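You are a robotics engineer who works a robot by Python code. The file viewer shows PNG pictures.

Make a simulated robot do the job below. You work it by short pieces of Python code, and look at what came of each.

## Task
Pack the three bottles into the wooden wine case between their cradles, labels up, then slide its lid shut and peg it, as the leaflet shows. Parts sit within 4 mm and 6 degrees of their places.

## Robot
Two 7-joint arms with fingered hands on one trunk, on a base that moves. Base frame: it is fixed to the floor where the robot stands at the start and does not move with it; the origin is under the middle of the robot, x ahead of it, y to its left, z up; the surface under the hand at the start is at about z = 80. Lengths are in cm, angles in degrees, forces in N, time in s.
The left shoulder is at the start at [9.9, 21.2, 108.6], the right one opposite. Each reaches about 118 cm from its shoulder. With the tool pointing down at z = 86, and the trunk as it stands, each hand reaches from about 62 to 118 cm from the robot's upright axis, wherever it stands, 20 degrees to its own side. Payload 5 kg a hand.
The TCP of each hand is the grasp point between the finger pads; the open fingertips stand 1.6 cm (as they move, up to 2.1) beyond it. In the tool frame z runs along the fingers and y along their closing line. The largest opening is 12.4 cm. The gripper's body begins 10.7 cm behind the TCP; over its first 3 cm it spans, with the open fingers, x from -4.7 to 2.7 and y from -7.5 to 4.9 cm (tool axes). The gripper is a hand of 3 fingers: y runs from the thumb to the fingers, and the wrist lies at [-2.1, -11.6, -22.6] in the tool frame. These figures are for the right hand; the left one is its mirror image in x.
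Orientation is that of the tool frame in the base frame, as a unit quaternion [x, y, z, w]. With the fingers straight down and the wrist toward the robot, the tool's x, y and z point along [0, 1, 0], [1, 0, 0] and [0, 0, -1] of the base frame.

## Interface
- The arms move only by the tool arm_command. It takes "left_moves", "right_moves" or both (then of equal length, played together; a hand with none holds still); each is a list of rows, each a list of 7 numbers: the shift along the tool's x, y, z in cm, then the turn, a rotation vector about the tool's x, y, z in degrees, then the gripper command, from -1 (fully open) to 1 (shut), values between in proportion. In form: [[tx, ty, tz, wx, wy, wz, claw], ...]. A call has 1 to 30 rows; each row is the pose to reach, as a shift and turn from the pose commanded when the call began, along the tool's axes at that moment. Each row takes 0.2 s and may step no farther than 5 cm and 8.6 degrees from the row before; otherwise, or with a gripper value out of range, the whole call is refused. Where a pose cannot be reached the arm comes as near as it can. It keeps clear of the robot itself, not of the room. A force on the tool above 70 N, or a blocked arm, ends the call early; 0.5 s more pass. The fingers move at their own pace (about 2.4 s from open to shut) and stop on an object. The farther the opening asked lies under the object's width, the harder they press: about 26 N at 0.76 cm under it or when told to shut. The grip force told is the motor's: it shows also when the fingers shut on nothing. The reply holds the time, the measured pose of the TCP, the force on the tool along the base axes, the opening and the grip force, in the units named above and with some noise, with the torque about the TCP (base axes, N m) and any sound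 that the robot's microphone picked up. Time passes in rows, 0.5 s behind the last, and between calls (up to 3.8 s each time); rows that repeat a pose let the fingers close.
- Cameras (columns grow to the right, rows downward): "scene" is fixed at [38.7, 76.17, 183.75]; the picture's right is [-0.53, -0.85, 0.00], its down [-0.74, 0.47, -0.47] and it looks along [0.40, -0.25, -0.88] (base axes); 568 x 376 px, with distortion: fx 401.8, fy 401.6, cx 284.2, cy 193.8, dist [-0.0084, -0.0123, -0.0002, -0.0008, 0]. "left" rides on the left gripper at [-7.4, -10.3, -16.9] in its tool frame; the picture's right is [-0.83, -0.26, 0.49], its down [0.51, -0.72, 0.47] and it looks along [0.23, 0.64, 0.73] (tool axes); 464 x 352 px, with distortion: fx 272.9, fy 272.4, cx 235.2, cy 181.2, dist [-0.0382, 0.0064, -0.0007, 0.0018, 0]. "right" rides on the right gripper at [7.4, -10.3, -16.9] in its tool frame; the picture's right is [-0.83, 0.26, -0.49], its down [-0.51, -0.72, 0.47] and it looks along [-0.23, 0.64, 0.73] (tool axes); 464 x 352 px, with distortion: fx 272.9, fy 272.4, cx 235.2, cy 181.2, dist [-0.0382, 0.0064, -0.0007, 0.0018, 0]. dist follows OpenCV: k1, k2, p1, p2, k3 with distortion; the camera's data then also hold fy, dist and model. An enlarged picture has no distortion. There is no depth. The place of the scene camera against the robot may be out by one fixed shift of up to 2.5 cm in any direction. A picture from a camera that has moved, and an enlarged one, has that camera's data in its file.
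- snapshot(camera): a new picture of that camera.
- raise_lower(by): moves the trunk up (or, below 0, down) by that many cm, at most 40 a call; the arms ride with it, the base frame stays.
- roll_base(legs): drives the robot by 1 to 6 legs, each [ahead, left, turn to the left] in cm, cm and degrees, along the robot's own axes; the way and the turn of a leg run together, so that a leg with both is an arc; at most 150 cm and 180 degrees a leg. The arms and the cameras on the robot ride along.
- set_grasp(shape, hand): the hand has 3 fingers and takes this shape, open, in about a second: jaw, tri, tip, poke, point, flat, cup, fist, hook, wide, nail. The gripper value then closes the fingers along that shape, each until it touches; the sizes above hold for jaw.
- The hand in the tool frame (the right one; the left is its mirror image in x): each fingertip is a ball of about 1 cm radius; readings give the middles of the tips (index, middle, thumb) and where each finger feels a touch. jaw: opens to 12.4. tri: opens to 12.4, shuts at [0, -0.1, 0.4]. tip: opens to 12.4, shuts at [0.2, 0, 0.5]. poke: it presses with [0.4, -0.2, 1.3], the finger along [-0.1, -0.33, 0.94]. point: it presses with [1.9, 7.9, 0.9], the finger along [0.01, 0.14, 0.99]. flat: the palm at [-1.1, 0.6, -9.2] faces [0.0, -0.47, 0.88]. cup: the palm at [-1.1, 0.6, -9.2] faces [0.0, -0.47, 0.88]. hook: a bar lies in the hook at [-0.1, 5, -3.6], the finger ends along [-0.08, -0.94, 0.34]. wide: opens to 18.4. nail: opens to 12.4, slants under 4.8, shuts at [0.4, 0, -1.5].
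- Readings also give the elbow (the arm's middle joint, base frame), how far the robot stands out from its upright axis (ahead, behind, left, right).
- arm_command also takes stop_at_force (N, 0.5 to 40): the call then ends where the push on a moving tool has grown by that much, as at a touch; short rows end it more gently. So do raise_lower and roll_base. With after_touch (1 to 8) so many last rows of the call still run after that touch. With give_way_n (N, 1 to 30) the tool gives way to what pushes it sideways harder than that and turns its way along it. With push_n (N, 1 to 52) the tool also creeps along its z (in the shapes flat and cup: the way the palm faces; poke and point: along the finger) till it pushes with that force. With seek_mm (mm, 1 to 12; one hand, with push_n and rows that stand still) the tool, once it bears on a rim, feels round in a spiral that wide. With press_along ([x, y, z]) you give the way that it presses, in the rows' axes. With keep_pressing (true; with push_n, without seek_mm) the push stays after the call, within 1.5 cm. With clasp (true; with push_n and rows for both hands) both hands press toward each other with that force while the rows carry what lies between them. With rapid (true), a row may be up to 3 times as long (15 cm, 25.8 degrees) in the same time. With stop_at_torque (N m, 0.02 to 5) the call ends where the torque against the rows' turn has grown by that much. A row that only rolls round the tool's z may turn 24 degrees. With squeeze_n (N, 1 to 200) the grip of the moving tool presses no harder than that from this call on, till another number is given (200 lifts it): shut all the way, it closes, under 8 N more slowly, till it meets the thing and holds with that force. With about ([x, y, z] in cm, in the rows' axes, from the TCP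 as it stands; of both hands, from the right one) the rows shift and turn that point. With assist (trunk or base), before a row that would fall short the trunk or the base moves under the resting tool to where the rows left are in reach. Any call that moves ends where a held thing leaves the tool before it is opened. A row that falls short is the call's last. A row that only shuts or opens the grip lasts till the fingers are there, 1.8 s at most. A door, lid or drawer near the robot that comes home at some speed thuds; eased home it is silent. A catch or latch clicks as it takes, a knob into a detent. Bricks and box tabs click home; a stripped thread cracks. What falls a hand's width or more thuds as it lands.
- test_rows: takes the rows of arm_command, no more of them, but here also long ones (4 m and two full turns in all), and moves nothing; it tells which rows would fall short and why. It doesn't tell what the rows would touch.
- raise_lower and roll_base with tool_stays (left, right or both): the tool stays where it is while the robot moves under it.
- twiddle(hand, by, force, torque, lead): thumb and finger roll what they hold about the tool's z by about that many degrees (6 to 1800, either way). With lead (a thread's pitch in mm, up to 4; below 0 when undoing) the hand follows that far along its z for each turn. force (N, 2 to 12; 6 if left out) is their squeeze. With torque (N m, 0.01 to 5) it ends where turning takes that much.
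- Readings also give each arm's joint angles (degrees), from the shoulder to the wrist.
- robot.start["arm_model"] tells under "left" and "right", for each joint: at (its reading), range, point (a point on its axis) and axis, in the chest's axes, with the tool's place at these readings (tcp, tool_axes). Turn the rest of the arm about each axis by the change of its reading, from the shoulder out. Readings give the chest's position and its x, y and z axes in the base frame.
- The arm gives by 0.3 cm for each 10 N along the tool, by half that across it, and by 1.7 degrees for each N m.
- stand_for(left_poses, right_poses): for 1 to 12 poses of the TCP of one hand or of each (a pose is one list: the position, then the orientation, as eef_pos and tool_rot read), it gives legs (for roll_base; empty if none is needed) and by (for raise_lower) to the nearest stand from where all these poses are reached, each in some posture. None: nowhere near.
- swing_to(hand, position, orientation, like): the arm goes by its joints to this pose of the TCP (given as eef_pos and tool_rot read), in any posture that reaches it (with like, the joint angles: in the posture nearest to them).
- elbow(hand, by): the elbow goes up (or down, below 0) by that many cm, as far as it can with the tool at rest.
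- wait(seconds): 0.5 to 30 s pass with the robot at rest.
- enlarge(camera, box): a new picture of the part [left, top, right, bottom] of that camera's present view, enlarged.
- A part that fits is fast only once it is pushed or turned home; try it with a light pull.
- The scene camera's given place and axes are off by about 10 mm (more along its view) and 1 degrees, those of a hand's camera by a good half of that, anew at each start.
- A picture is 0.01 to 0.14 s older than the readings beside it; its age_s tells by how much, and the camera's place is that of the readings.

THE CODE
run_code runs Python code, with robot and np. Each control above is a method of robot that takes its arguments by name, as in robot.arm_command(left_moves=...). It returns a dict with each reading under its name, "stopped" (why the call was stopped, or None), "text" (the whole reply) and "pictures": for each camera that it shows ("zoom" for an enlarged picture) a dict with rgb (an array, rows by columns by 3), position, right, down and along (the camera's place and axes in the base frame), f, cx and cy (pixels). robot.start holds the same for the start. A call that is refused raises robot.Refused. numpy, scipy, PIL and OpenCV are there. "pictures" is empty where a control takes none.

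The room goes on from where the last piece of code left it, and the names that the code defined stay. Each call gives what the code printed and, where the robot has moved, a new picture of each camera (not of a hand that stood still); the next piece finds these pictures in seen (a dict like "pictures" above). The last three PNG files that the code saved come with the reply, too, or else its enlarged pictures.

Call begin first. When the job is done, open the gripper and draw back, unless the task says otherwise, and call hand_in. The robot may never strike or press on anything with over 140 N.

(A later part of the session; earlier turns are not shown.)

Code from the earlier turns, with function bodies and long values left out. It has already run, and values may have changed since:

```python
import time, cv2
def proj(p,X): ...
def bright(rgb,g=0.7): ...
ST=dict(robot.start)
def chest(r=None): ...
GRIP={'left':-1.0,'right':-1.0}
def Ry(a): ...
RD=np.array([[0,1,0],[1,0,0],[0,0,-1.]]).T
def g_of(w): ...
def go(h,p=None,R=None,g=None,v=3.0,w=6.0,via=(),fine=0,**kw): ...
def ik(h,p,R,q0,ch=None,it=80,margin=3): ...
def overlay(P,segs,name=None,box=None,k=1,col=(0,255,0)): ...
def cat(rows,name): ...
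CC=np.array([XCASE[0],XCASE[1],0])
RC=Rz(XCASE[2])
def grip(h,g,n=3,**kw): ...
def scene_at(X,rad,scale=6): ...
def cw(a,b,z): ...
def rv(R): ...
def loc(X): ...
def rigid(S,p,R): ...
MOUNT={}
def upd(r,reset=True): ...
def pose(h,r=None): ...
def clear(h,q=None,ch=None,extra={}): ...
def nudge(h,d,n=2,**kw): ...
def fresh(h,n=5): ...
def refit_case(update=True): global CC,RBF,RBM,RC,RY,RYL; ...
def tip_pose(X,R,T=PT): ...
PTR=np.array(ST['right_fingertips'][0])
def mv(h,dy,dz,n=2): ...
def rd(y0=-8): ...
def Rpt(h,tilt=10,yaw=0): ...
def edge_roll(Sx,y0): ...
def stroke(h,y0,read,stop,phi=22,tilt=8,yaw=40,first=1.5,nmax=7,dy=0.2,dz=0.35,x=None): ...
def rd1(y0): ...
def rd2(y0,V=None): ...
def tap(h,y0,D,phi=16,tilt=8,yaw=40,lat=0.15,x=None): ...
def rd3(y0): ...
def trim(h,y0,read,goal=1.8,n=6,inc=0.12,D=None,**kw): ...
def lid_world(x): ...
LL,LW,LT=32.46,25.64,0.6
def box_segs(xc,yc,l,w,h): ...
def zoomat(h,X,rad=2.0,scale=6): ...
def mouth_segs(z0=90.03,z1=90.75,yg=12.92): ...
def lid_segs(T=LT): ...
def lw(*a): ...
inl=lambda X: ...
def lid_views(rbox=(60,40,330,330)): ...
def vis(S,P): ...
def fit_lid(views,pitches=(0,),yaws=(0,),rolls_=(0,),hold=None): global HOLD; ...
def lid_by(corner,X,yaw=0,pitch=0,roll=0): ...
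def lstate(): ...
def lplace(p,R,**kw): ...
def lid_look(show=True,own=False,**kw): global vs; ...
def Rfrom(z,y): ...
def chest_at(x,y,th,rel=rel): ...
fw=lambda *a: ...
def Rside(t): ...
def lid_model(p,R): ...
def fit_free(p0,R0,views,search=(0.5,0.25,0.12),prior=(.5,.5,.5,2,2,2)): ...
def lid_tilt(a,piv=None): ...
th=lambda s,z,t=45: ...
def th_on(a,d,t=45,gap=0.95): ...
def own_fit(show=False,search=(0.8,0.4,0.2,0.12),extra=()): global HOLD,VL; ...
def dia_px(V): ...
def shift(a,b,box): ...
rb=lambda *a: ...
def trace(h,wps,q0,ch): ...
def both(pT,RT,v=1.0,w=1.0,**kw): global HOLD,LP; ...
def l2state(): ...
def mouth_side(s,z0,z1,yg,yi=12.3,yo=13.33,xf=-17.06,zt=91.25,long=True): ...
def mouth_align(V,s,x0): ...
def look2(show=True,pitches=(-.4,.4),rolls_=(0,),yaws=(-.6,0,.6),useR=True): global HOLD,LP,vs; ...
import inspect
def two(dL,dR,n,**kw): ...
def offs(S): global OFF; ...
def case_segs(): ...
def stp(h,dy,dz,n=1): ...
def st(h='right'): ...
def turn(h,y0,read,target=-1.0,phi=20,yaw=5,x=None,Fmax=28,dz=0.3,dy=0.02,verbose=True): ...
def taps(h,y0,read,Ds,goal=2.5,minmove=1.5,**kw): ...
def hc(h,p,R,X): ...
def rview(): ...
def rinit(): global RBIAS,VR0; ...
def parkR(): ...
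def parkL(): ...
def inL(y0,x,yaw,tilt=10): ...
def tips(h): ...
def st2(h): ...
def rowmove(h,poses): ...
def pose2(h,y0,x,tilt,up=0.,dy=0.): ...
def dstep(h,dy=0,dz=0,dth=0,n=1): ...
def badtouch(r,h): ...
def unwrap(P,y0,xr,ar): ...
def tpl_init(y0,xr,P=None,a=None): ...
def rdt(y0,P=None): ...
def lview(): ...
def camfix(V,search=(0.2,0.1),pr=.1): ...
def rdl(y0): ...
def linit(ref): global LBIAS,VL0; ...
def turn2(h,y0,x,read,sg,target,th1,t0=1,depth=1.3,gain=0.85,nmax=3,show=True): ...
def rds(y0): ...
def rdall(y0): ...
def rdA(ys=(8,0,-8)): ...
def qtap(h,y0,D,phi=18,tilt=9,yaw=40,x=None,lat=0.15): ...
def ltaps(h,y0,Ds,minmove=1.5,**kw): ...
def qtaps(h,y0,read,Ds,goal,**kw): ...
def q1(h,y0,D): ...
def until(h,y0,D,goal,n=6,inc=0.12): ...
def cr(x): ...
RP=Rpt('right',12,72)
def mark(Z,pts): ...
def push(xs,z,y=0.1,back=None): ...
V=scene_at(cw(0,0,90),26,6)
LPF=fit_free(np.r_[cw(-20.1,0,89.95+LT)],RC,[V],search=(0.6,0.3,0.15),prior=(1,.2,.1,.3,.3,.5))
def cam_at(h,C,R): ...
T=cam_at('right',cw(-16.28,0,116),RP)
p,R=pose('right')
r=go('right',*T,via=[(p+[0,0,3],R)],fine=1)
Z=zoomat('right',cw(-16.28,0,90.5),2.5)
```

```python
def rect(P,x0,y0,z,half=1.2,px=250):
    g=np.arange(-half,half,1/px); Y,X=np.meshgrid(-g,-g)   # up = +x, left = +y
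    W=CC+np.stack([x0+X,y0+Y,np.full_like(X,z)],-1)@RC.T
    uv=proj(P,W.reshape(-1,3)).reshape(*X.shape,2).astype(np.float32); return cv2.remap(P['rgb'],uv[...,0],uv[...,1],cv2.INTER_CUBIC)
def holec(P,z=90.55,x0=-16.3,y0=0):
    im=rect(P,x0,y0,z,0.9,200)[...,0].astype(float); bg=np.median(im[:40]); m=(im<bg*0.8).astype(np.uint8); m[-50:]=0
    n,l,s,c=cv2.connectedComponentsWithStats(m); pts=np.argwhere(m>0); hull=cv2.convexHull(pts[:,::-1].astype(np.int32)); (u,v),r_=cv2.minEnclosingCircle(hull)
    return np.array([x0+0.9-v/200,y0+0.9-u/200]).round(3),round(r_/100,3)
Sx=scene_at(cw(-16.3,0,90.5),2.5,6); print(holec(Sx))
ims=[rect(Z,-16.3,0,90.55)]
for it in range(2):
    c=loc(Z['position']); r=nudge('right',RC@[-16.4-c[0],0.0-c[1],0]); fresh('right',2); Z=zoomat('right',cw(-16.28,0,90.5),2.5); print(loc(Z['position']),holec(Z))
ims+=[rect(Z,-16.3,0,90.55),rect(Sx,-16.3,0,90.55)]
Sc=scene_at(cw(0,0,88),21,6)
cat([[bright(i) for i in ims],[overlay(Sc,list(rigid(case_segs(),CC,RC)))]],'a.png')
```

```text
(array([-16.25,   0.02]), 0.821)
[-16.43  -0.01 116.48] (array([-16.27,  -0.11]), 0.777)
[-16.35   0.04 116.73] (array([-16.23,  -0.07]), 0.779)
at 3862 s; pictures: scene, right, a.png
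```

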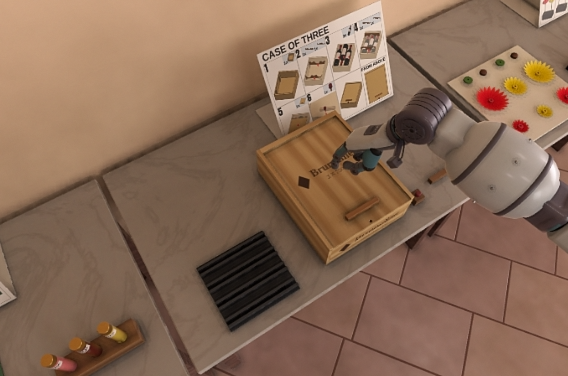

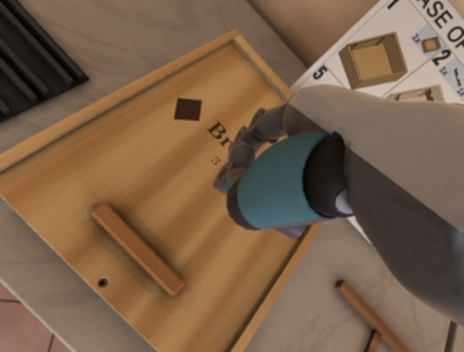

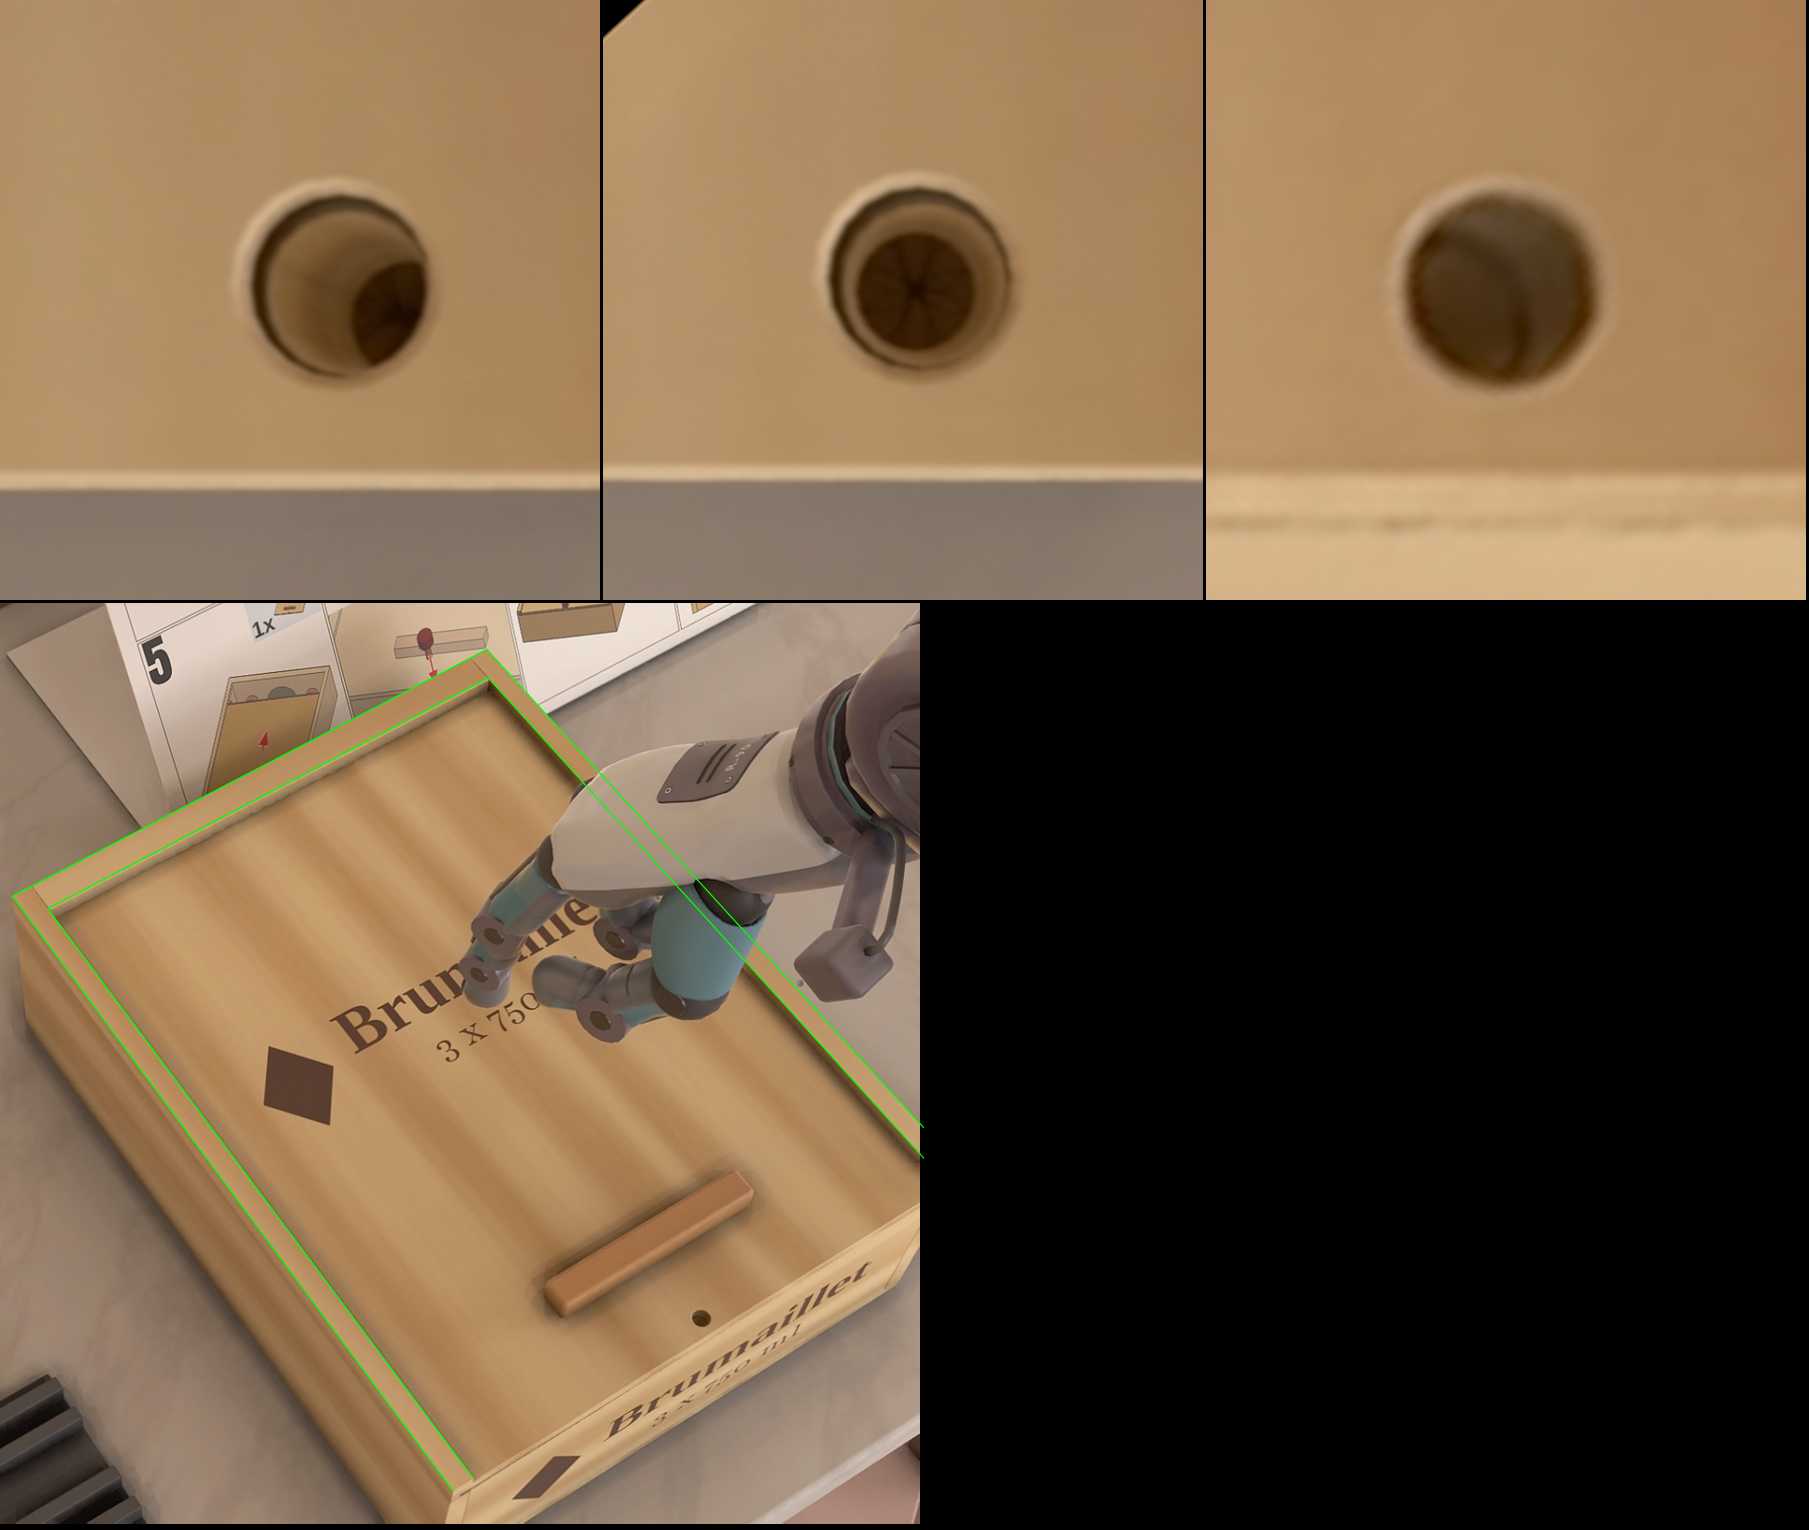

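```python
HOLEZ=Z; PG=np.array([66.55,15.93,84.0])
T=cam_at('right',PG+[-0.3,1.0,33],RP); print(T[0],T[0]+RP@PTR)
trace('right',[pose('right'),T],ST['right_joint angles'],chest())
r=go('right',*T,fine=1); print(r['stopped']); fresh('right',3)
Z1=zoomat('right',PG,3.5)
R2=Rpt('right',-5,75); T2=(np.array([56,8,95.]),R2); print(hc('right',*T2,PG))
trace('right',[pose('right'),(T2[0]+[0,0,4],R2),T2],ST['right_joint angles'],chest())
Z0=scene_at(PG,3.5,6)
cat([[cv2.resize(bright(z['rgb']),None,fx=2.5,fy=2.5,interpolation=cv2.INTER_CUBIC) for z in(Z0,Z1)]],'a.png')
```

```text
[74.85 12.05 98.33] [81.47 16.22 96.68]
True [116.  14. -56.  21.  64. -73. -16.] {}
None
(array([[186., 176.]]), array([-38.8, -23.1, 110.9]))
True [ 92.  52. -49.  95.  60. -69.  19.] {}
True [ 89.  52. -50.  95.  59. -65.  20.] {}
at 3867 s; pictures: scene, right, a.png
```

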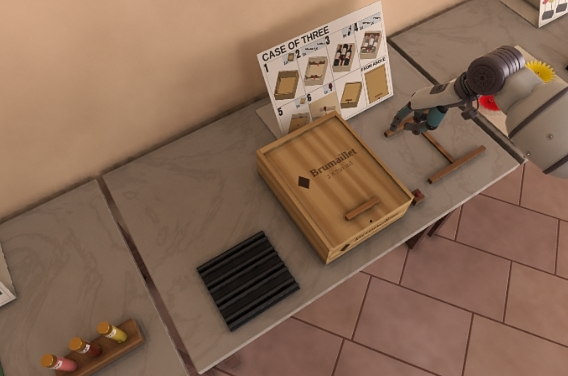

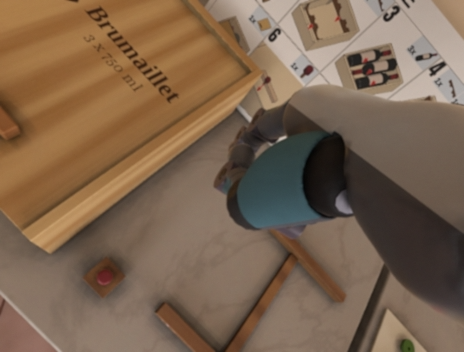

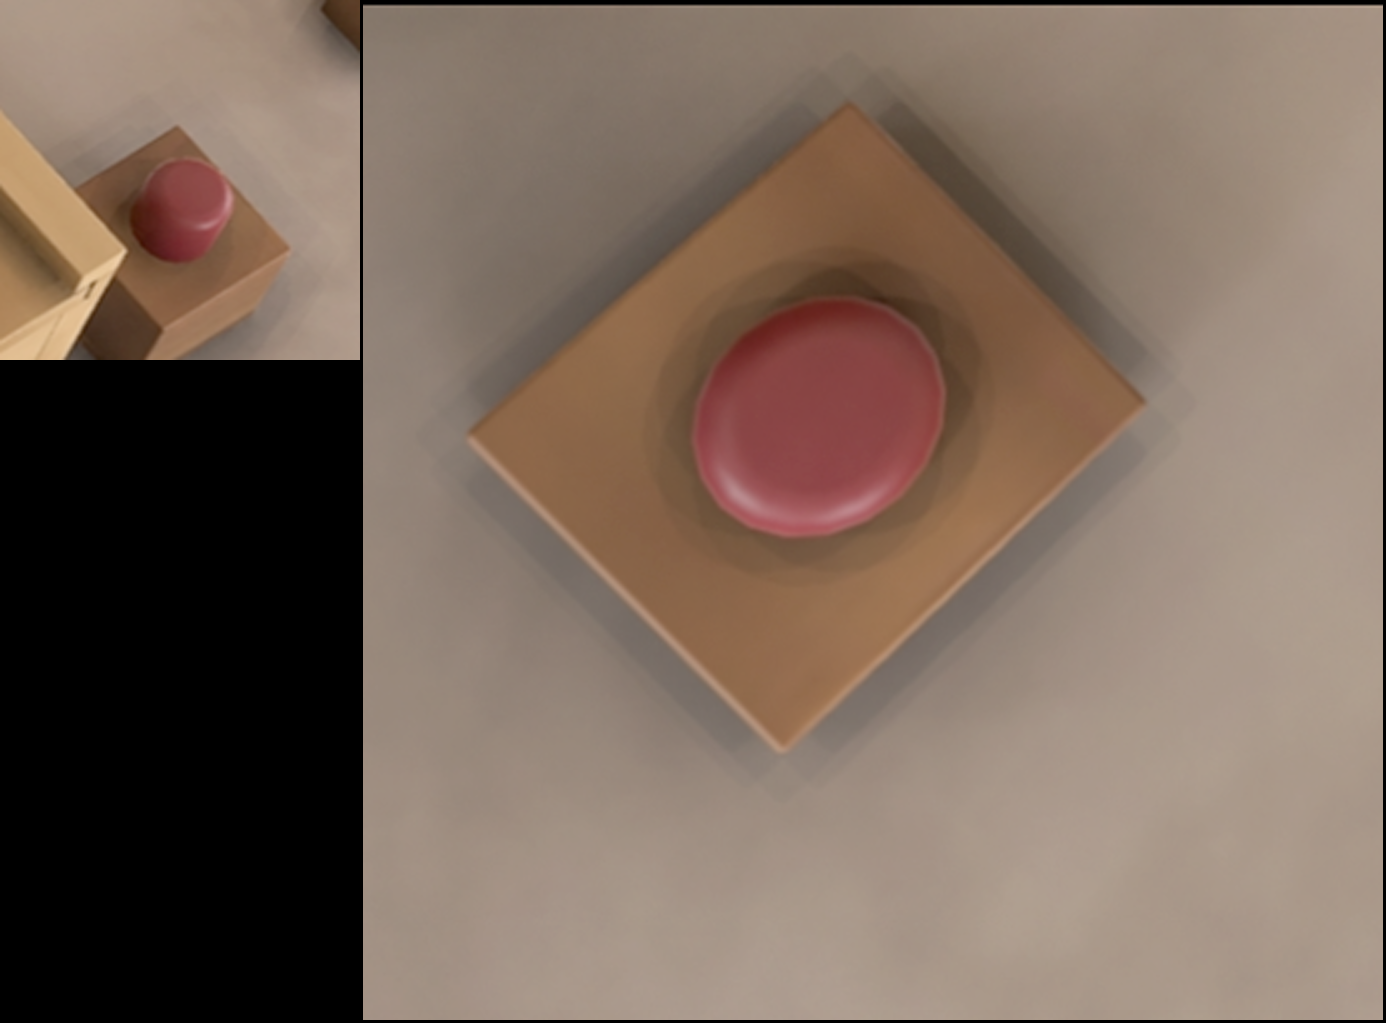

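```python
r=go('right',T2[0]+[0,0,4],R2); r=go('right',*T2,fine=1); print(r['stopped']); fresh('right',3)
Z2=zoomat('right',PG+[0,0,-1.2],4.0)
def redmask(P):
    im=P['rgb'].astype(float); m=((im[...,0]>1.35*im[...,1])&(im[...,2]>0.86*im[...,1])&(im[...,0]>45)).astype(np.uint8)
    m=cv2.morphologyEx(m,cv2.MORPH_OPEN,np.ones((3,3),np.uint8)); n,l,s,c=cv2.connectedComponentsWithStats(m); k=1+s[1:,4].argmax()
    pts=np.argwhere(l==k)[:,::-1]; return cv2.convexHull(pts.astype(np.int32))[:,0].astype(float)
def head_pts(x,ax=(0,0,1)):
    a=np.linspace(0,2*np.pi,48,endpoint=False); ax=np.array(ax,float); ax/=np.linalg.norm(ax); e1=np.cross([0,1,0],ax); e1/=np.linalg.norm(e1); e2=np.cross(ax,e1); C=np.outer(np.cos(a),e1)+np.outer(np.sin(a),e2)
    return np.vstack([x[:3]+x[3]*C,x[:3]+ax*(x[4]-0.25)+x[3]*C,x[:3]+ax*(x[4]-0.07)+(x[3]-0.07)*C,x[:3]+ax*x[4]+(x[3]-0.25)*C])
from scipy.optimize import least_squares
DIRS=np.c_[np.cos(np.linspace(0,2*np.pi,36,endpoint=False)),np.sin(np.linspace(0,2*np.pi,36,endpoint=False))]
def head_res(x,Ps,Hs):
    return np.concatenate([((proj(P,head_pts(x))@DIRS.T).max(0)-(H@DIRS.T).max(0))*np.linalg.norm(P['position']-x[:3])/P['f'] for P,H in zip(Ps,Hs)])
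Ps=[Z0,Z1,Z2]; Hs=[redmask(P) for P in Ps]
for sel in([0,1,2],[1,2],[0,2],[0,1]):
    o=least_squares(head_res,[66.55,15.93,82.8,0.85,1.6],args=([Ps[i] for i in sel],[Hs[i] for i in sel])); print(sel,o.x.round(2),o.fun.std().round(3))
    if len(sel)==3: HX=o.x
ims=[]
for P,H in zip(Ps,Hs):
    im=cv2.resize(bright(P['rgb']),None,fx=2,fy=2,interpolation=cv2.INTER_CUBIC); hh=cv2.convexHull((proj(P,head_pts(HX))*2+.5).astype(np.int32)); cv2.polylines(im,[hh],True,(0,255,0),1); ims.append(im)
cat([[ims[0],ims[2]]],'a.png')
```

```text
None
[0, 1, 2] [66.55 15.74 82.78  0.74  1.24] 0.088
[1, 2] [66.6  15.76 82.65  0.76  1.34] 0.041
[0, 2] [66.48 15.72 82.69  0.67  1.48] 0.073
[0, 1] [66.54 15.77 82.95  0.74  1.01] 0.096
at 3872 s; pictures: scene, right, a.png
```

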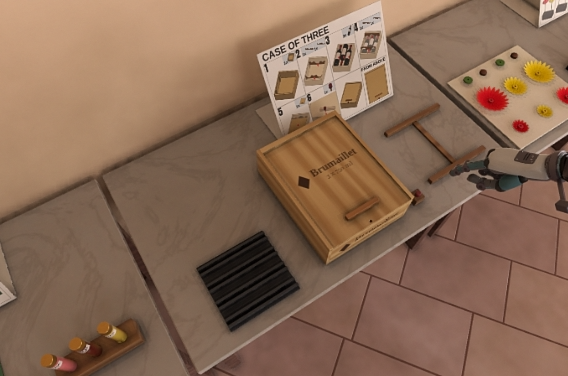

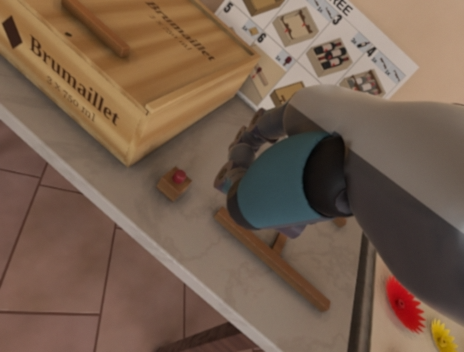

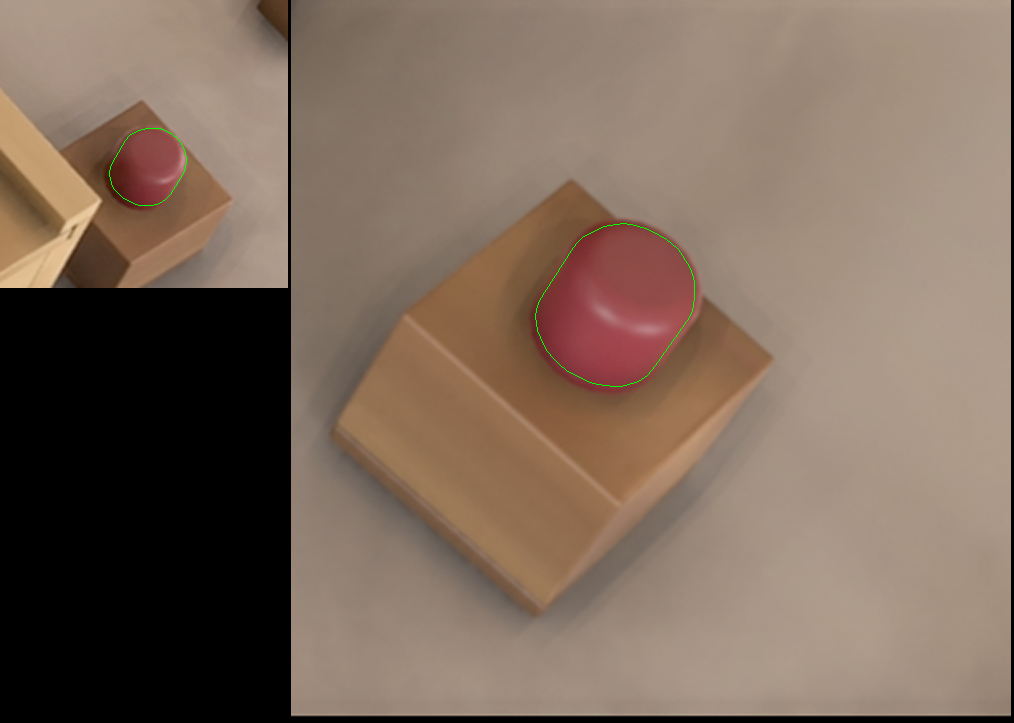

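```python
PG=np.array([66.6,15.76,82.65])
r=go('right',[58,10,100],RD); upd(robot.set_grasp(shape='tip',hand='right')); GRIP['right']=-1
print(ST['right_fingertips'])
r=grip('right',g_of(2.8),8); print(ST['right_fingertips'],ST['right_opening'])
r=grip('right',g_of(1.6),4); print(ST['right_fingertips'],ST['right_opening'])
trace('right',[pose('right'),(np.array([66.6,15.5,92]),RD),(np.array([66.6,15.5,84]),RD)],ST['right_joint angles'],chest())
r=go('right',[66.6,15.5,90],RD,via=[(np.array([66.6,14.5,98]),RD)],fine=1); print(r['stopped'])
for yaw,t,P in((60,-25,(50,36,92)),(45,-30,(50,34,92)),(30,-30,(52,36,96))):
    R=Rpt('left',t,yaw); q,ok=ik('left',np.array(P,float),R,ST['left_joint angles']); print(yaw,t,P,ok,q.round(0),*hc('left',np.array(P),R,[PG,cw(-16.3,0,91)]),clear('left',q))
Z=zoomat('right',pose('right')[0],4); Zs=scene_at(pose('right')[0],6,6)
cat([[bright(Z['rgb']),cv2.resize(bright(Zs['rgb']),None,fx=2,fy=2)]],'a.png')
```

```text
[[0.19, 7.05, 0.3], [-1.3, -0.51, -5.64], [0.16, -6.41, 0.51]]
[[0.23, 2.26, 0.47], [-1.3, -0.51, -5.64], [-0.06, -2.54, 0.39]] 2.68
[[0.31, 1.81, 0.55], [-1.37, -0.45, -5.66], [0.04, -1.83, 0.39]] 1.45
True [ 98.  34. -58.  75.  47. -71.  34.] {}
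True [ 93.  33. -59.  72.  44. -65.  35.] {'case': (9.3, 'cam'), 'lid': (5.9, 'cam')}
None
60 -25 (50, 36, 92) True [ 77.  33. -53. 111.  26. -57.  36.] [[309. 151.]
 [188. 200.]] [-49.1   2.8 103. ] {'lid': (8.2, 'wrist')}
45 -30 (50, 34, 92) True [ 76.  33. -50. 107.  43. -43.  14.] [[273. 188.]
 [158. 240.]] [-48.7   6.  101.5] {'lid': (6.6, 'wrist')}
30 -30 (52, 36, 96) True [ 80.  33. -46.  98.  76. -45. -18.] [[267. 215.]
 [178. 275.]] [-44.3  12.2 105.5] {}
at 3883 s; pictures: scene, right, a.png
```

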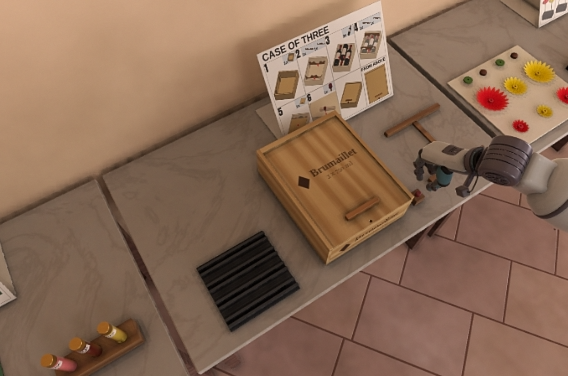

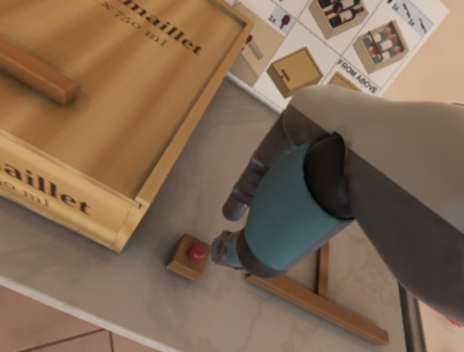

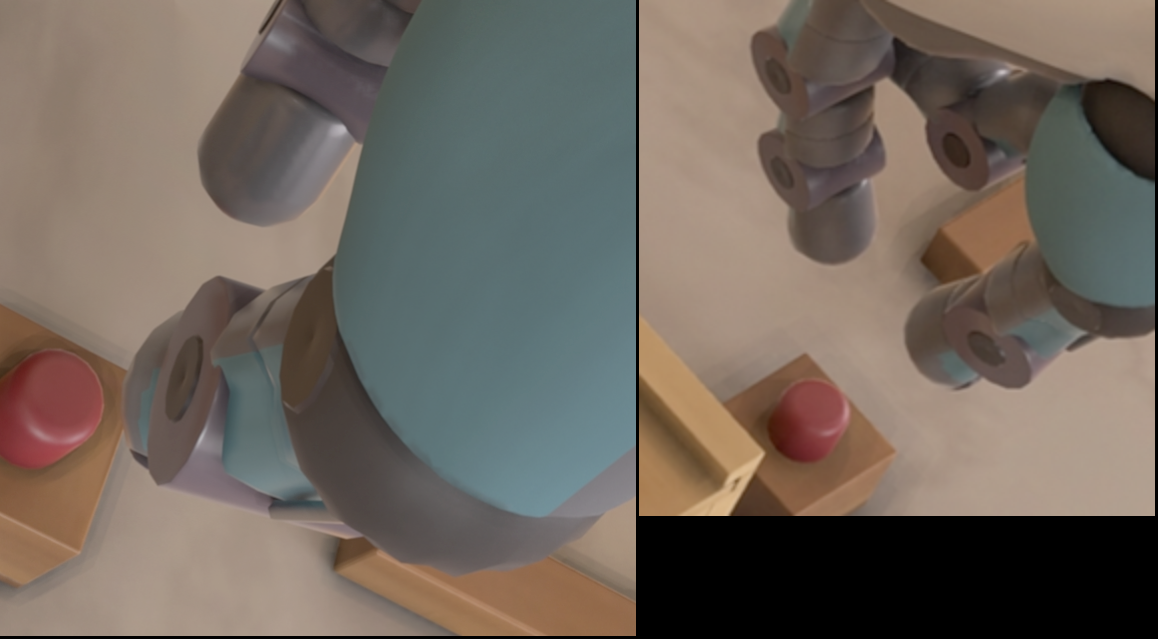

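```python
PC=np.array([0.16,0,0.45])
r=grip('right',g_of(2.6),3)
r=go('right',*tip_pose(PG+[0,0,2.2],RD,PC),v=1.5,fine=2); print(r['stopped']); fresh('right',3)
def pegview(X,rad=3.2):
    Z=zoomat('right',X,rad); Zs=scene_at(X,rad+1,6); p,R=pose('right'); tp=[p+R@np.array(ST['right_fingertips'][i]) for i in(0,2)]
    ims=[]
    for P,s in((Z,1.3),(Zs,2.5)):
        im=cv2.resize(bright(P['rgb']),None,fx=s,fy=s,interpolation=cv2.INTER_CUBIC)
        for t in tp:
            u,v=proj(P,t)[0]*s; cv2.circle(im,(int(u),int(v)),int(s*P['f']*1.0/np.linalg.norm(P['position']-t)),(0,255,255),1)
        ims.append(im)
    return Z,Zs,ims
Z,Zs,ims=pegview(PG+[0,0,1.3]); HX=np.r_[PG,0.8,1.4]
for P,im,s in zip((Z,Zs),ims,(1.3,2.5)): cv2.polylines(im,[cv2.convexHull((proj(P,head_pts(HX))*s).astype(np.int32))],True,(0,255,0),1)
print(pose('right')[0]+pose('right')[1]@PC,ST['right_fingertips']); cat([ims],'a.png')
```

```text
None
[66.64 15.79 84.77] [[0.23, 2.29, 0.49], [-1.37, -0.45, -5.66], [0.05, -2.32, 0.41]]
at 3888 s; pictures: scene, right, a.png
```

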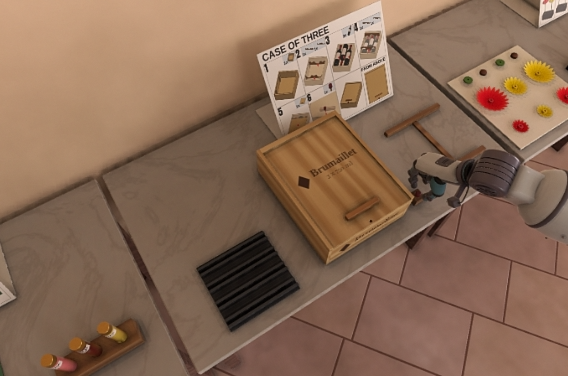

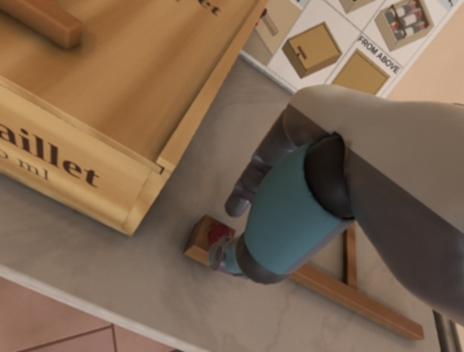

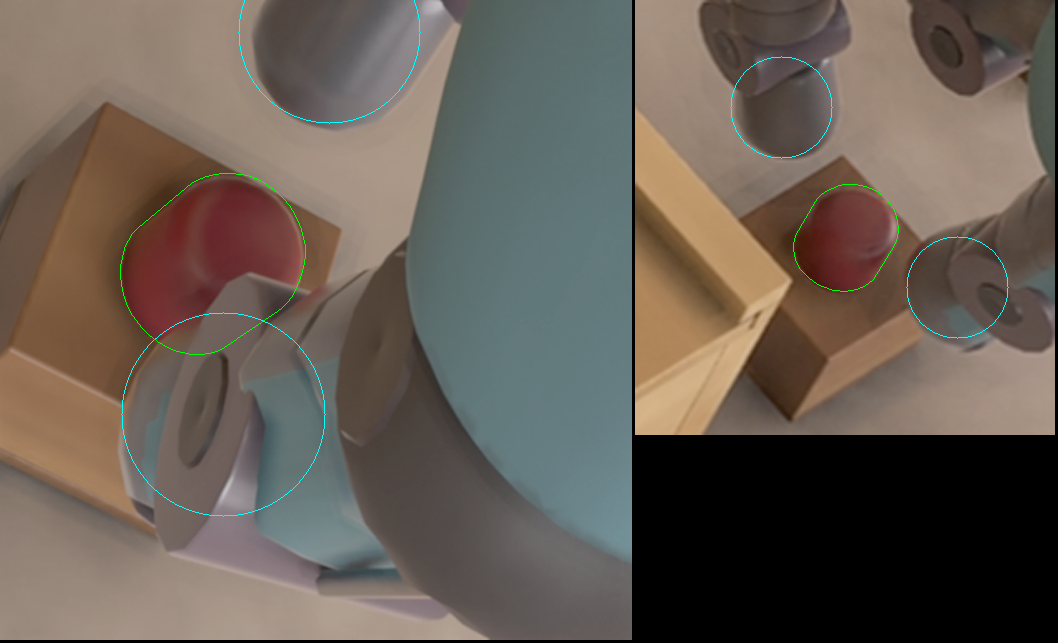

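```python
r=grip('right',g_of(2.1),3); print(ST['right_fingertips'])
r=go('right',*tip_pose(PG+[0,0,0.55],RD,PC),v=0.2,stop_at_force=1.5); print(r['stopped'],r.get('right_touch'),r['right_force']); fresh('right',2); print(pose('right')[0]+pose('right')[1]@PC)
Z,Zs,ims=pegview(PG+[0,0,1.3]); cat([ims],'a.png')
```

```text
[[0.2, 2.0, 0.48], [-1.37, -0.45, -5.66], [0.01, -2.18, 0.42]]
STOPPED: stopped in row 10 (right hand): the force on the tool changed by as much as was asked; the commanded pose now lies on the row's line, as far along as the tool got
stopped in row 10 (right hand): the force on the tool changed by as much as was asked; the commanded pose now lies on the row's line, as far along as the tool got [[0.09, 1.51, 1.25], None, [0.04, -1.73, 1.23]] [0.2, 0.6, 1.6]
[66.69 15.69 83.45]
at 3893 s; pictures: scene, right, a.png
```

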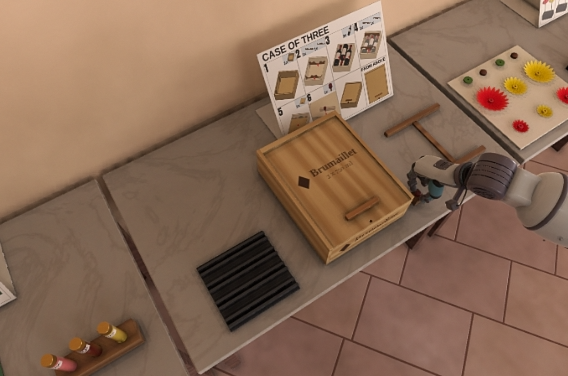

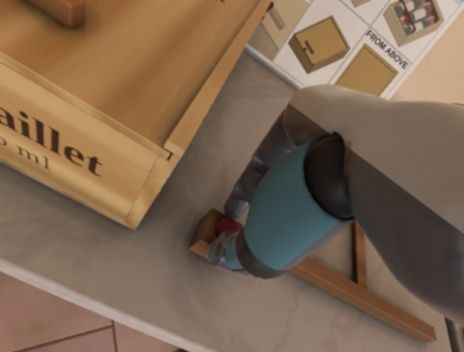

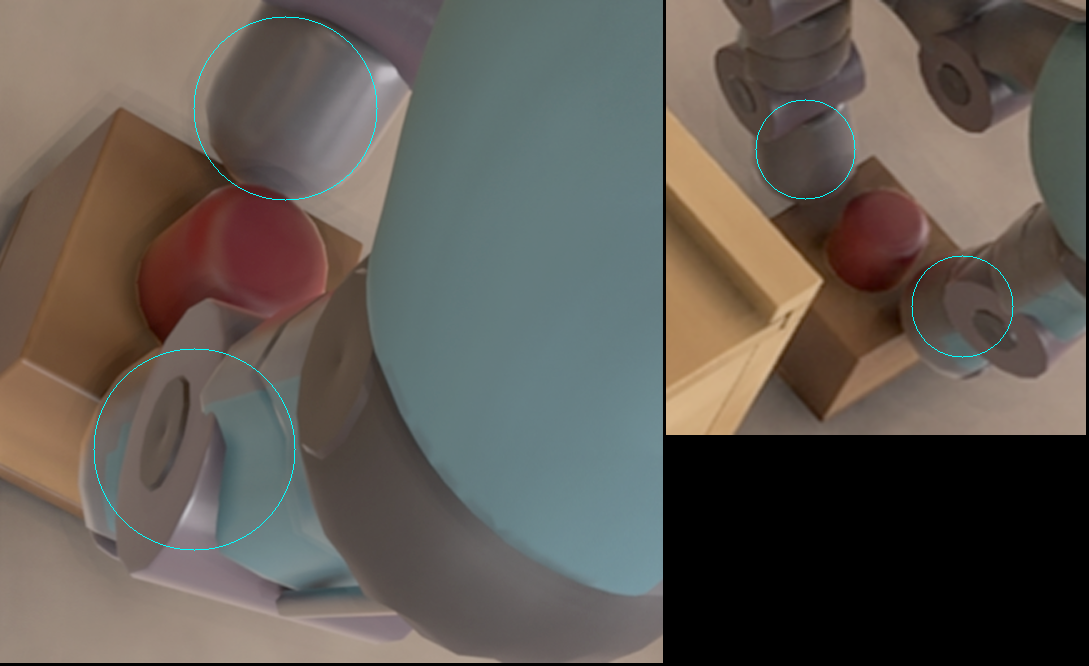

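```python
r=go('right',*tip_pose(np.array([66.62,15.75,83.58]),RD,PC),v=0.2); 
r=grip('right',1,8,squeeze_n=6); print(r['text'])
Z,Zs,ims=pegview(PG+[0,0,1.3]); cat([ims],'a.png')
```

```text
time_s: 3895.1
left_eef_pos: [30.89, 77.25, 112.03]
left_tool_rot: [0.934, 0.349, -0.025, -0.066]
left_force: [0.2, -0.6, -0.7]
left_mean force: [-0.16, -0.05, -0.12]
left_ft_torque: [0.03, 0.0, 0.02]
left_opening: 0.0
left_grip_force: 0.1
left_shape: point
left_fingertips: [[-1.85, 7.77, 0.02], [1.39, -0.77, -6.97], [-2.31, 3.74, -3.28]]
left_joint angles: [91.1, 72.9, -35.5, 111.7, 98.9, -89.9, -12.1]
left_elbow: [-6.91, 104.52, 115.29]
right_eef_pos: [66.44, 15.74, 84.09]
right_tool_rot: [0.705, 0.709, 0.0, 0.001]
right_force: [0.0, -0.7, 2.2]
right_mean force: [-0.57, -0.06, 1.56]
right_ft_torque: [-0.03, -0.02, 0.01]
right_opening: 1.53
right_grip_force: 5.9
right_shape: tip
right_fingertips: [[0.24, 1.74, 0.52], [-1.34, -0.5, -6.89], [-0.03, -1.33, 0.37]]
right_touch: [[0.15, 1.2, 0.66], -, [0.19, -0.6, 0.41]]
right_joint angles: [92.3, 33.4, -58.7, 72.8, 43.6, -65.4, 34.5]
right_elbow: [15.72, -6.86, 102.7]
right joints allow a turn about the tool's z of: [100.0, -80.0]
trunk travel left (down, up): [-39.9, 16.5]
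robot x, y, heading: [-29.75, 38.03, 0.2]
stands out: [101.9, 27.1, 75.3, 54.5]
chest position: [-23.91, 38.07, 121.43]
chest axes: [[0.8681, 0.0012, -0.4964], [-0.0014, 1.0, 0.0], [0.4964, 0.0007, 0.8681]]
at 3895 s; pictures: scene, a.png
```

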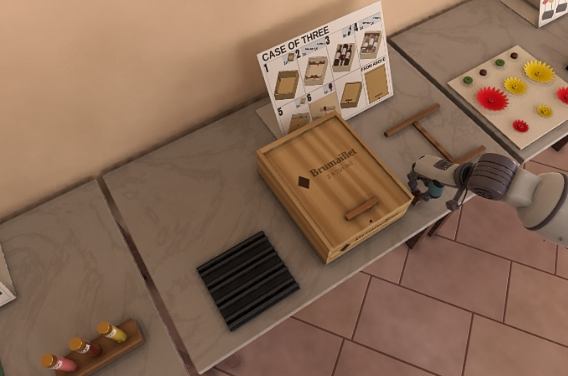

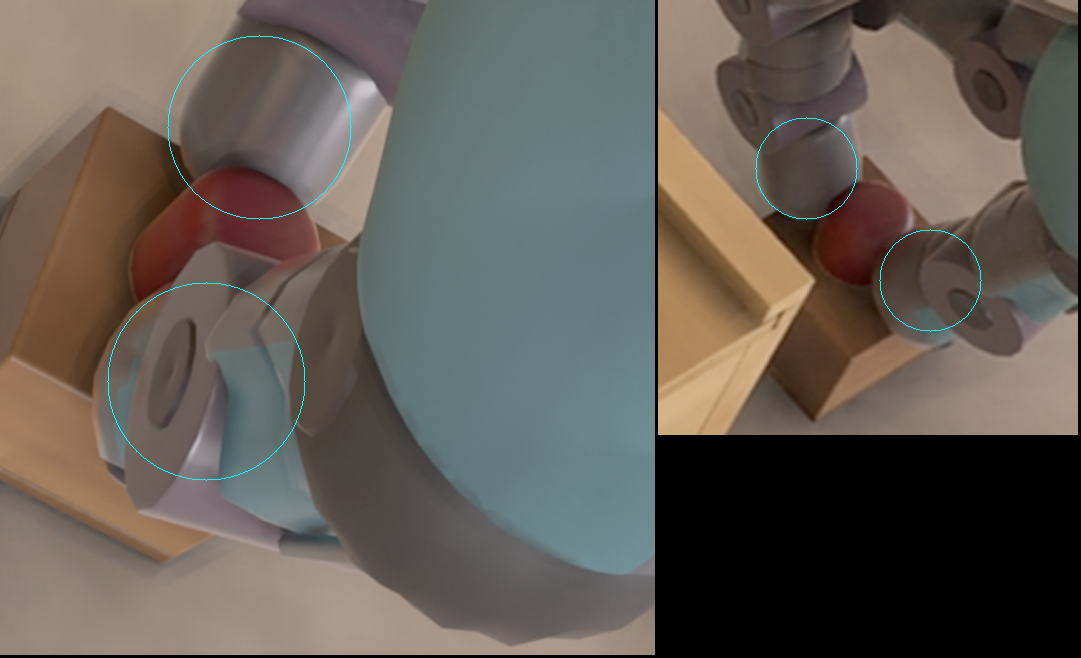

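```python
p,R=pose('right')
r=go('right',p+[0,0,0.8],v=0.2,stop_at_force=6); print(r['stopped'],r['right_force'],r.get('right_touch'),r['right_opening'])
Z,Zs,ims0=pegview(PG+[0,0,1.3])
if not r['stopped']:
    r=go('right',p+[0,0,3.5],v=0.4,stop_at_force=6); print(r['stopped'],r['right_force'],r.get('right_touch'),r['right_opening'])
Z,Zs,ims=pegview(PG+[0,0,3],4); cat([ims0,ims],'a.png')
```

```text
None [0.0, 0.1, 0.1] [[0.18, 1.01, 0.34], None, [0.23, -0.54, 0.36]] 1.53
None [0.1, 0.6, -0.2] [[0.24, 1.01, 0.36], None, [0.2, -0.52, 0.37]] 1.53
at 3899 s; pictures: scene, right, a.png
```

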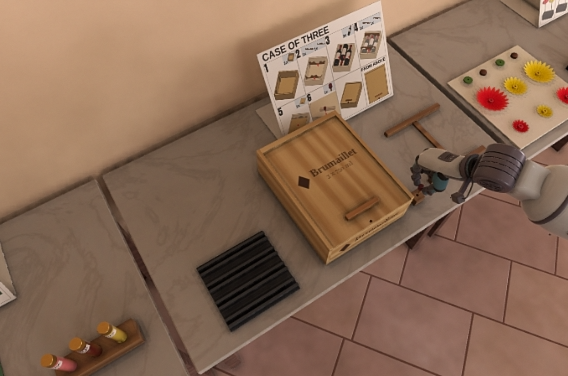

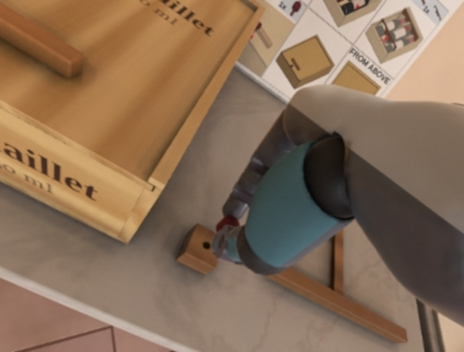

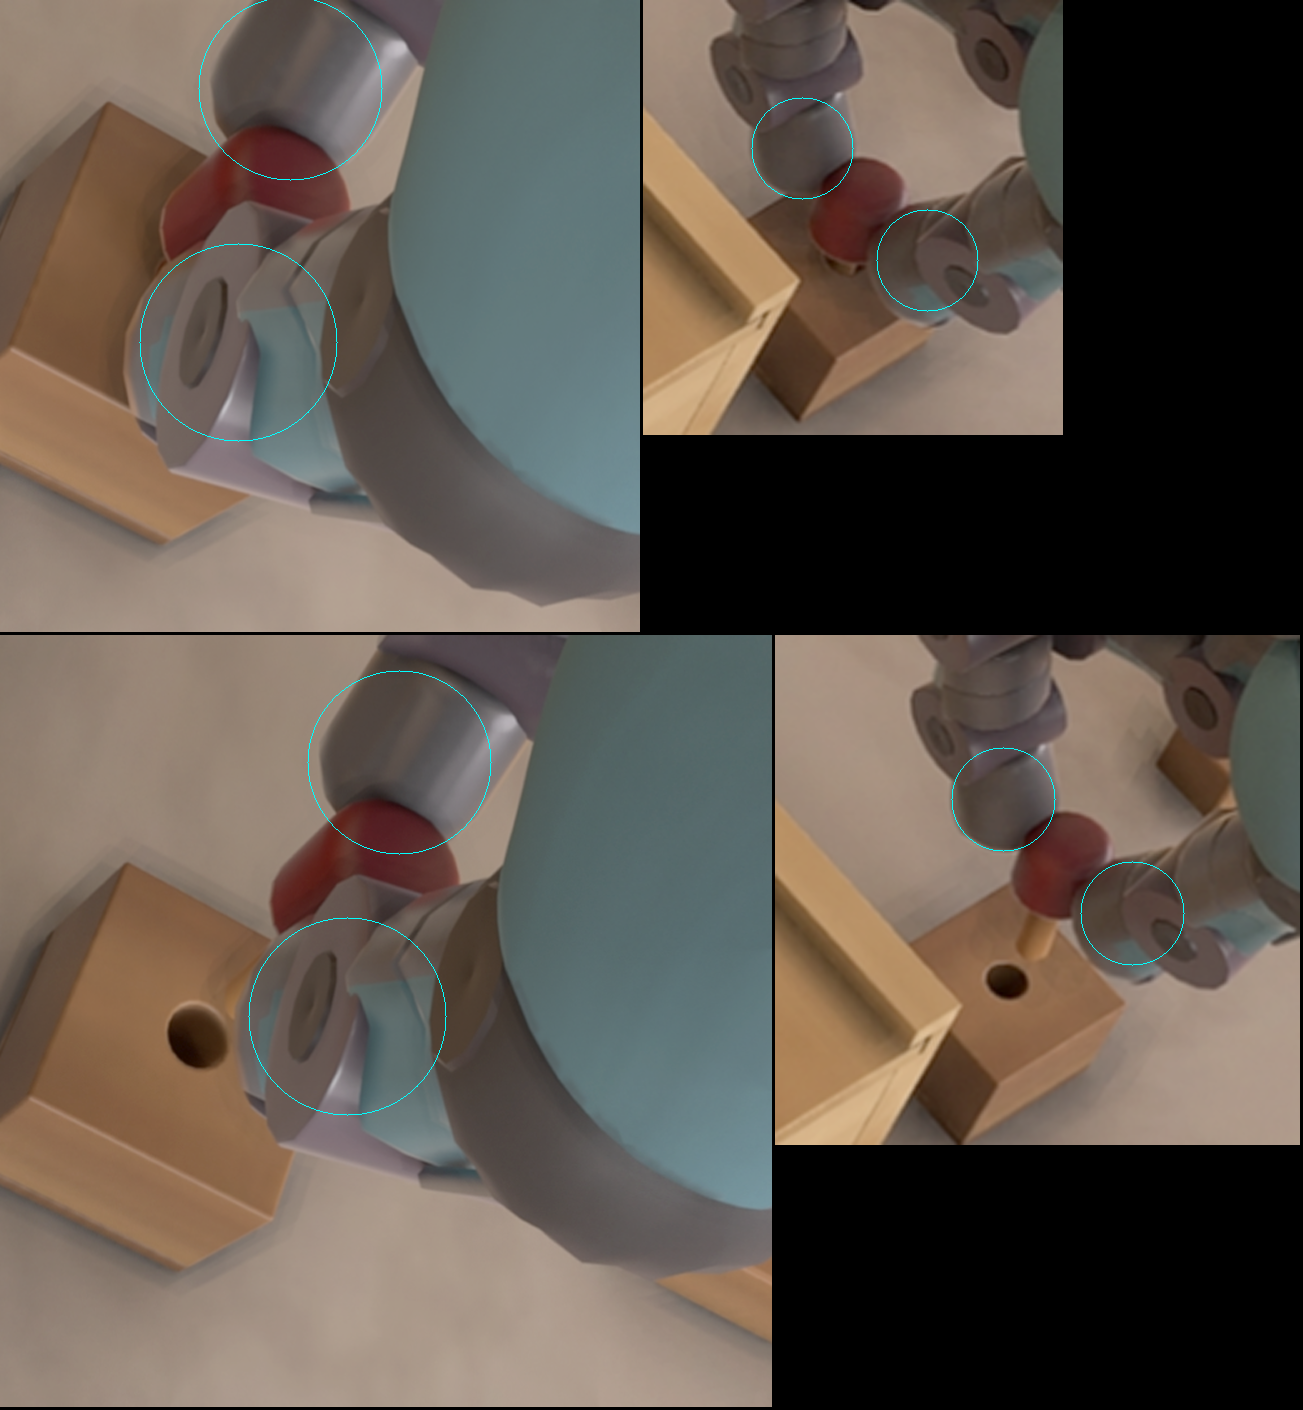

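```python
S=refit_case(); Sx=scene_at(cw(-16.3,0,90.5),2.5,6); hc_,hd=holec(Sx); print(hc_,hd); HOLE=cw(hc_[0],hc_[1],90.55)
PC=np.array([0.2,0.24,0.37]); RI=Rpt('right',0,72)
T=tip_pose(HOLE+[0,0,6],RI,PC); p,R=pose('right')
trace('right',[(p,R),(np.r_[p[:2],98],R),T,tip_pose(HOLE+[0,0,1.5],RI,PC)],ST['right_joint angles'],chest())
r=go('right',*T,via=[(np.r_[p[:2],98],R)],v=2,fine=1); print(r['stopped'],r.get('right_touch'),r['right_opening'])
rng=np.random.default_rng(0); HP=np.array([[x,y,z] for x in(-3.5,3.7) for y,z in((8.7,1),(7,-10),(-2,-1.5),(-6.5,-8),(-6.5,-16),(3,1))]); res=[]
for i in range(4000):
    yaw,t,rl=rng.uniform(-20,70),rng.uniform(-60,0),rng.uniform(-40,40); R=Rpt('left',t,yaw)@Ry(rl)
    az,el,dd=np.radians(rng.uniform(85,125)),np.radians(rng.uniform(18,32)),rng.uniform(19,27)
    C=HOLE+dd*np.array([np.cos(el)*np.cos(az),np.cos(el)*np.sin(az),np.sin(el)]); p=C-R@MOUNT['left'][0]; (uv,),_=hc('left',p,R,HOLE)
    if not(300<uv[0]<420 and 60<uv[1]<300): continue
    W=p+HP@R.T
    if W[:,2].min()<94.5 or np.linalg.norm((W-HOLE)[:,:2],axis=1).min()<11: continue
    res.append((np.degrees(el)+dd*0.7,p,R,(round(yaw),round(t),round(rl),round(np.degrees(az)),round(np.degrees(el)),round(dd)),uv))
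res.sort(key=lambda t:t[0]); good=[]
for c in res[:25]:
    q,ok=ik('left',c[1],c[2],ST['left_joint angles']); cl=clear('left',q)
    if ok: good.append(c); print(c[3],c[4],q.round(0),cl)
```

```text
case step [-0.    0.   -0.01] now [81.19 35.54  0.  ] 0.85
[-16.25   0.01] 0.824
True [101.  34. -56.  75.  48. -76.  33.] {}
True [101.  22. -59.  74.  51. -73.  25.] {}
True [ 99.  22. -60.  74.  49. -70.  26.] {}
None [[0.28, 0.98, 0.47], None, [0.2, -0.58, 0.44]] 1.53
at 3904 s; pictures: scene, right, 10306_zoom.png, 10307_zoom.png, 10308_zoom.png
```

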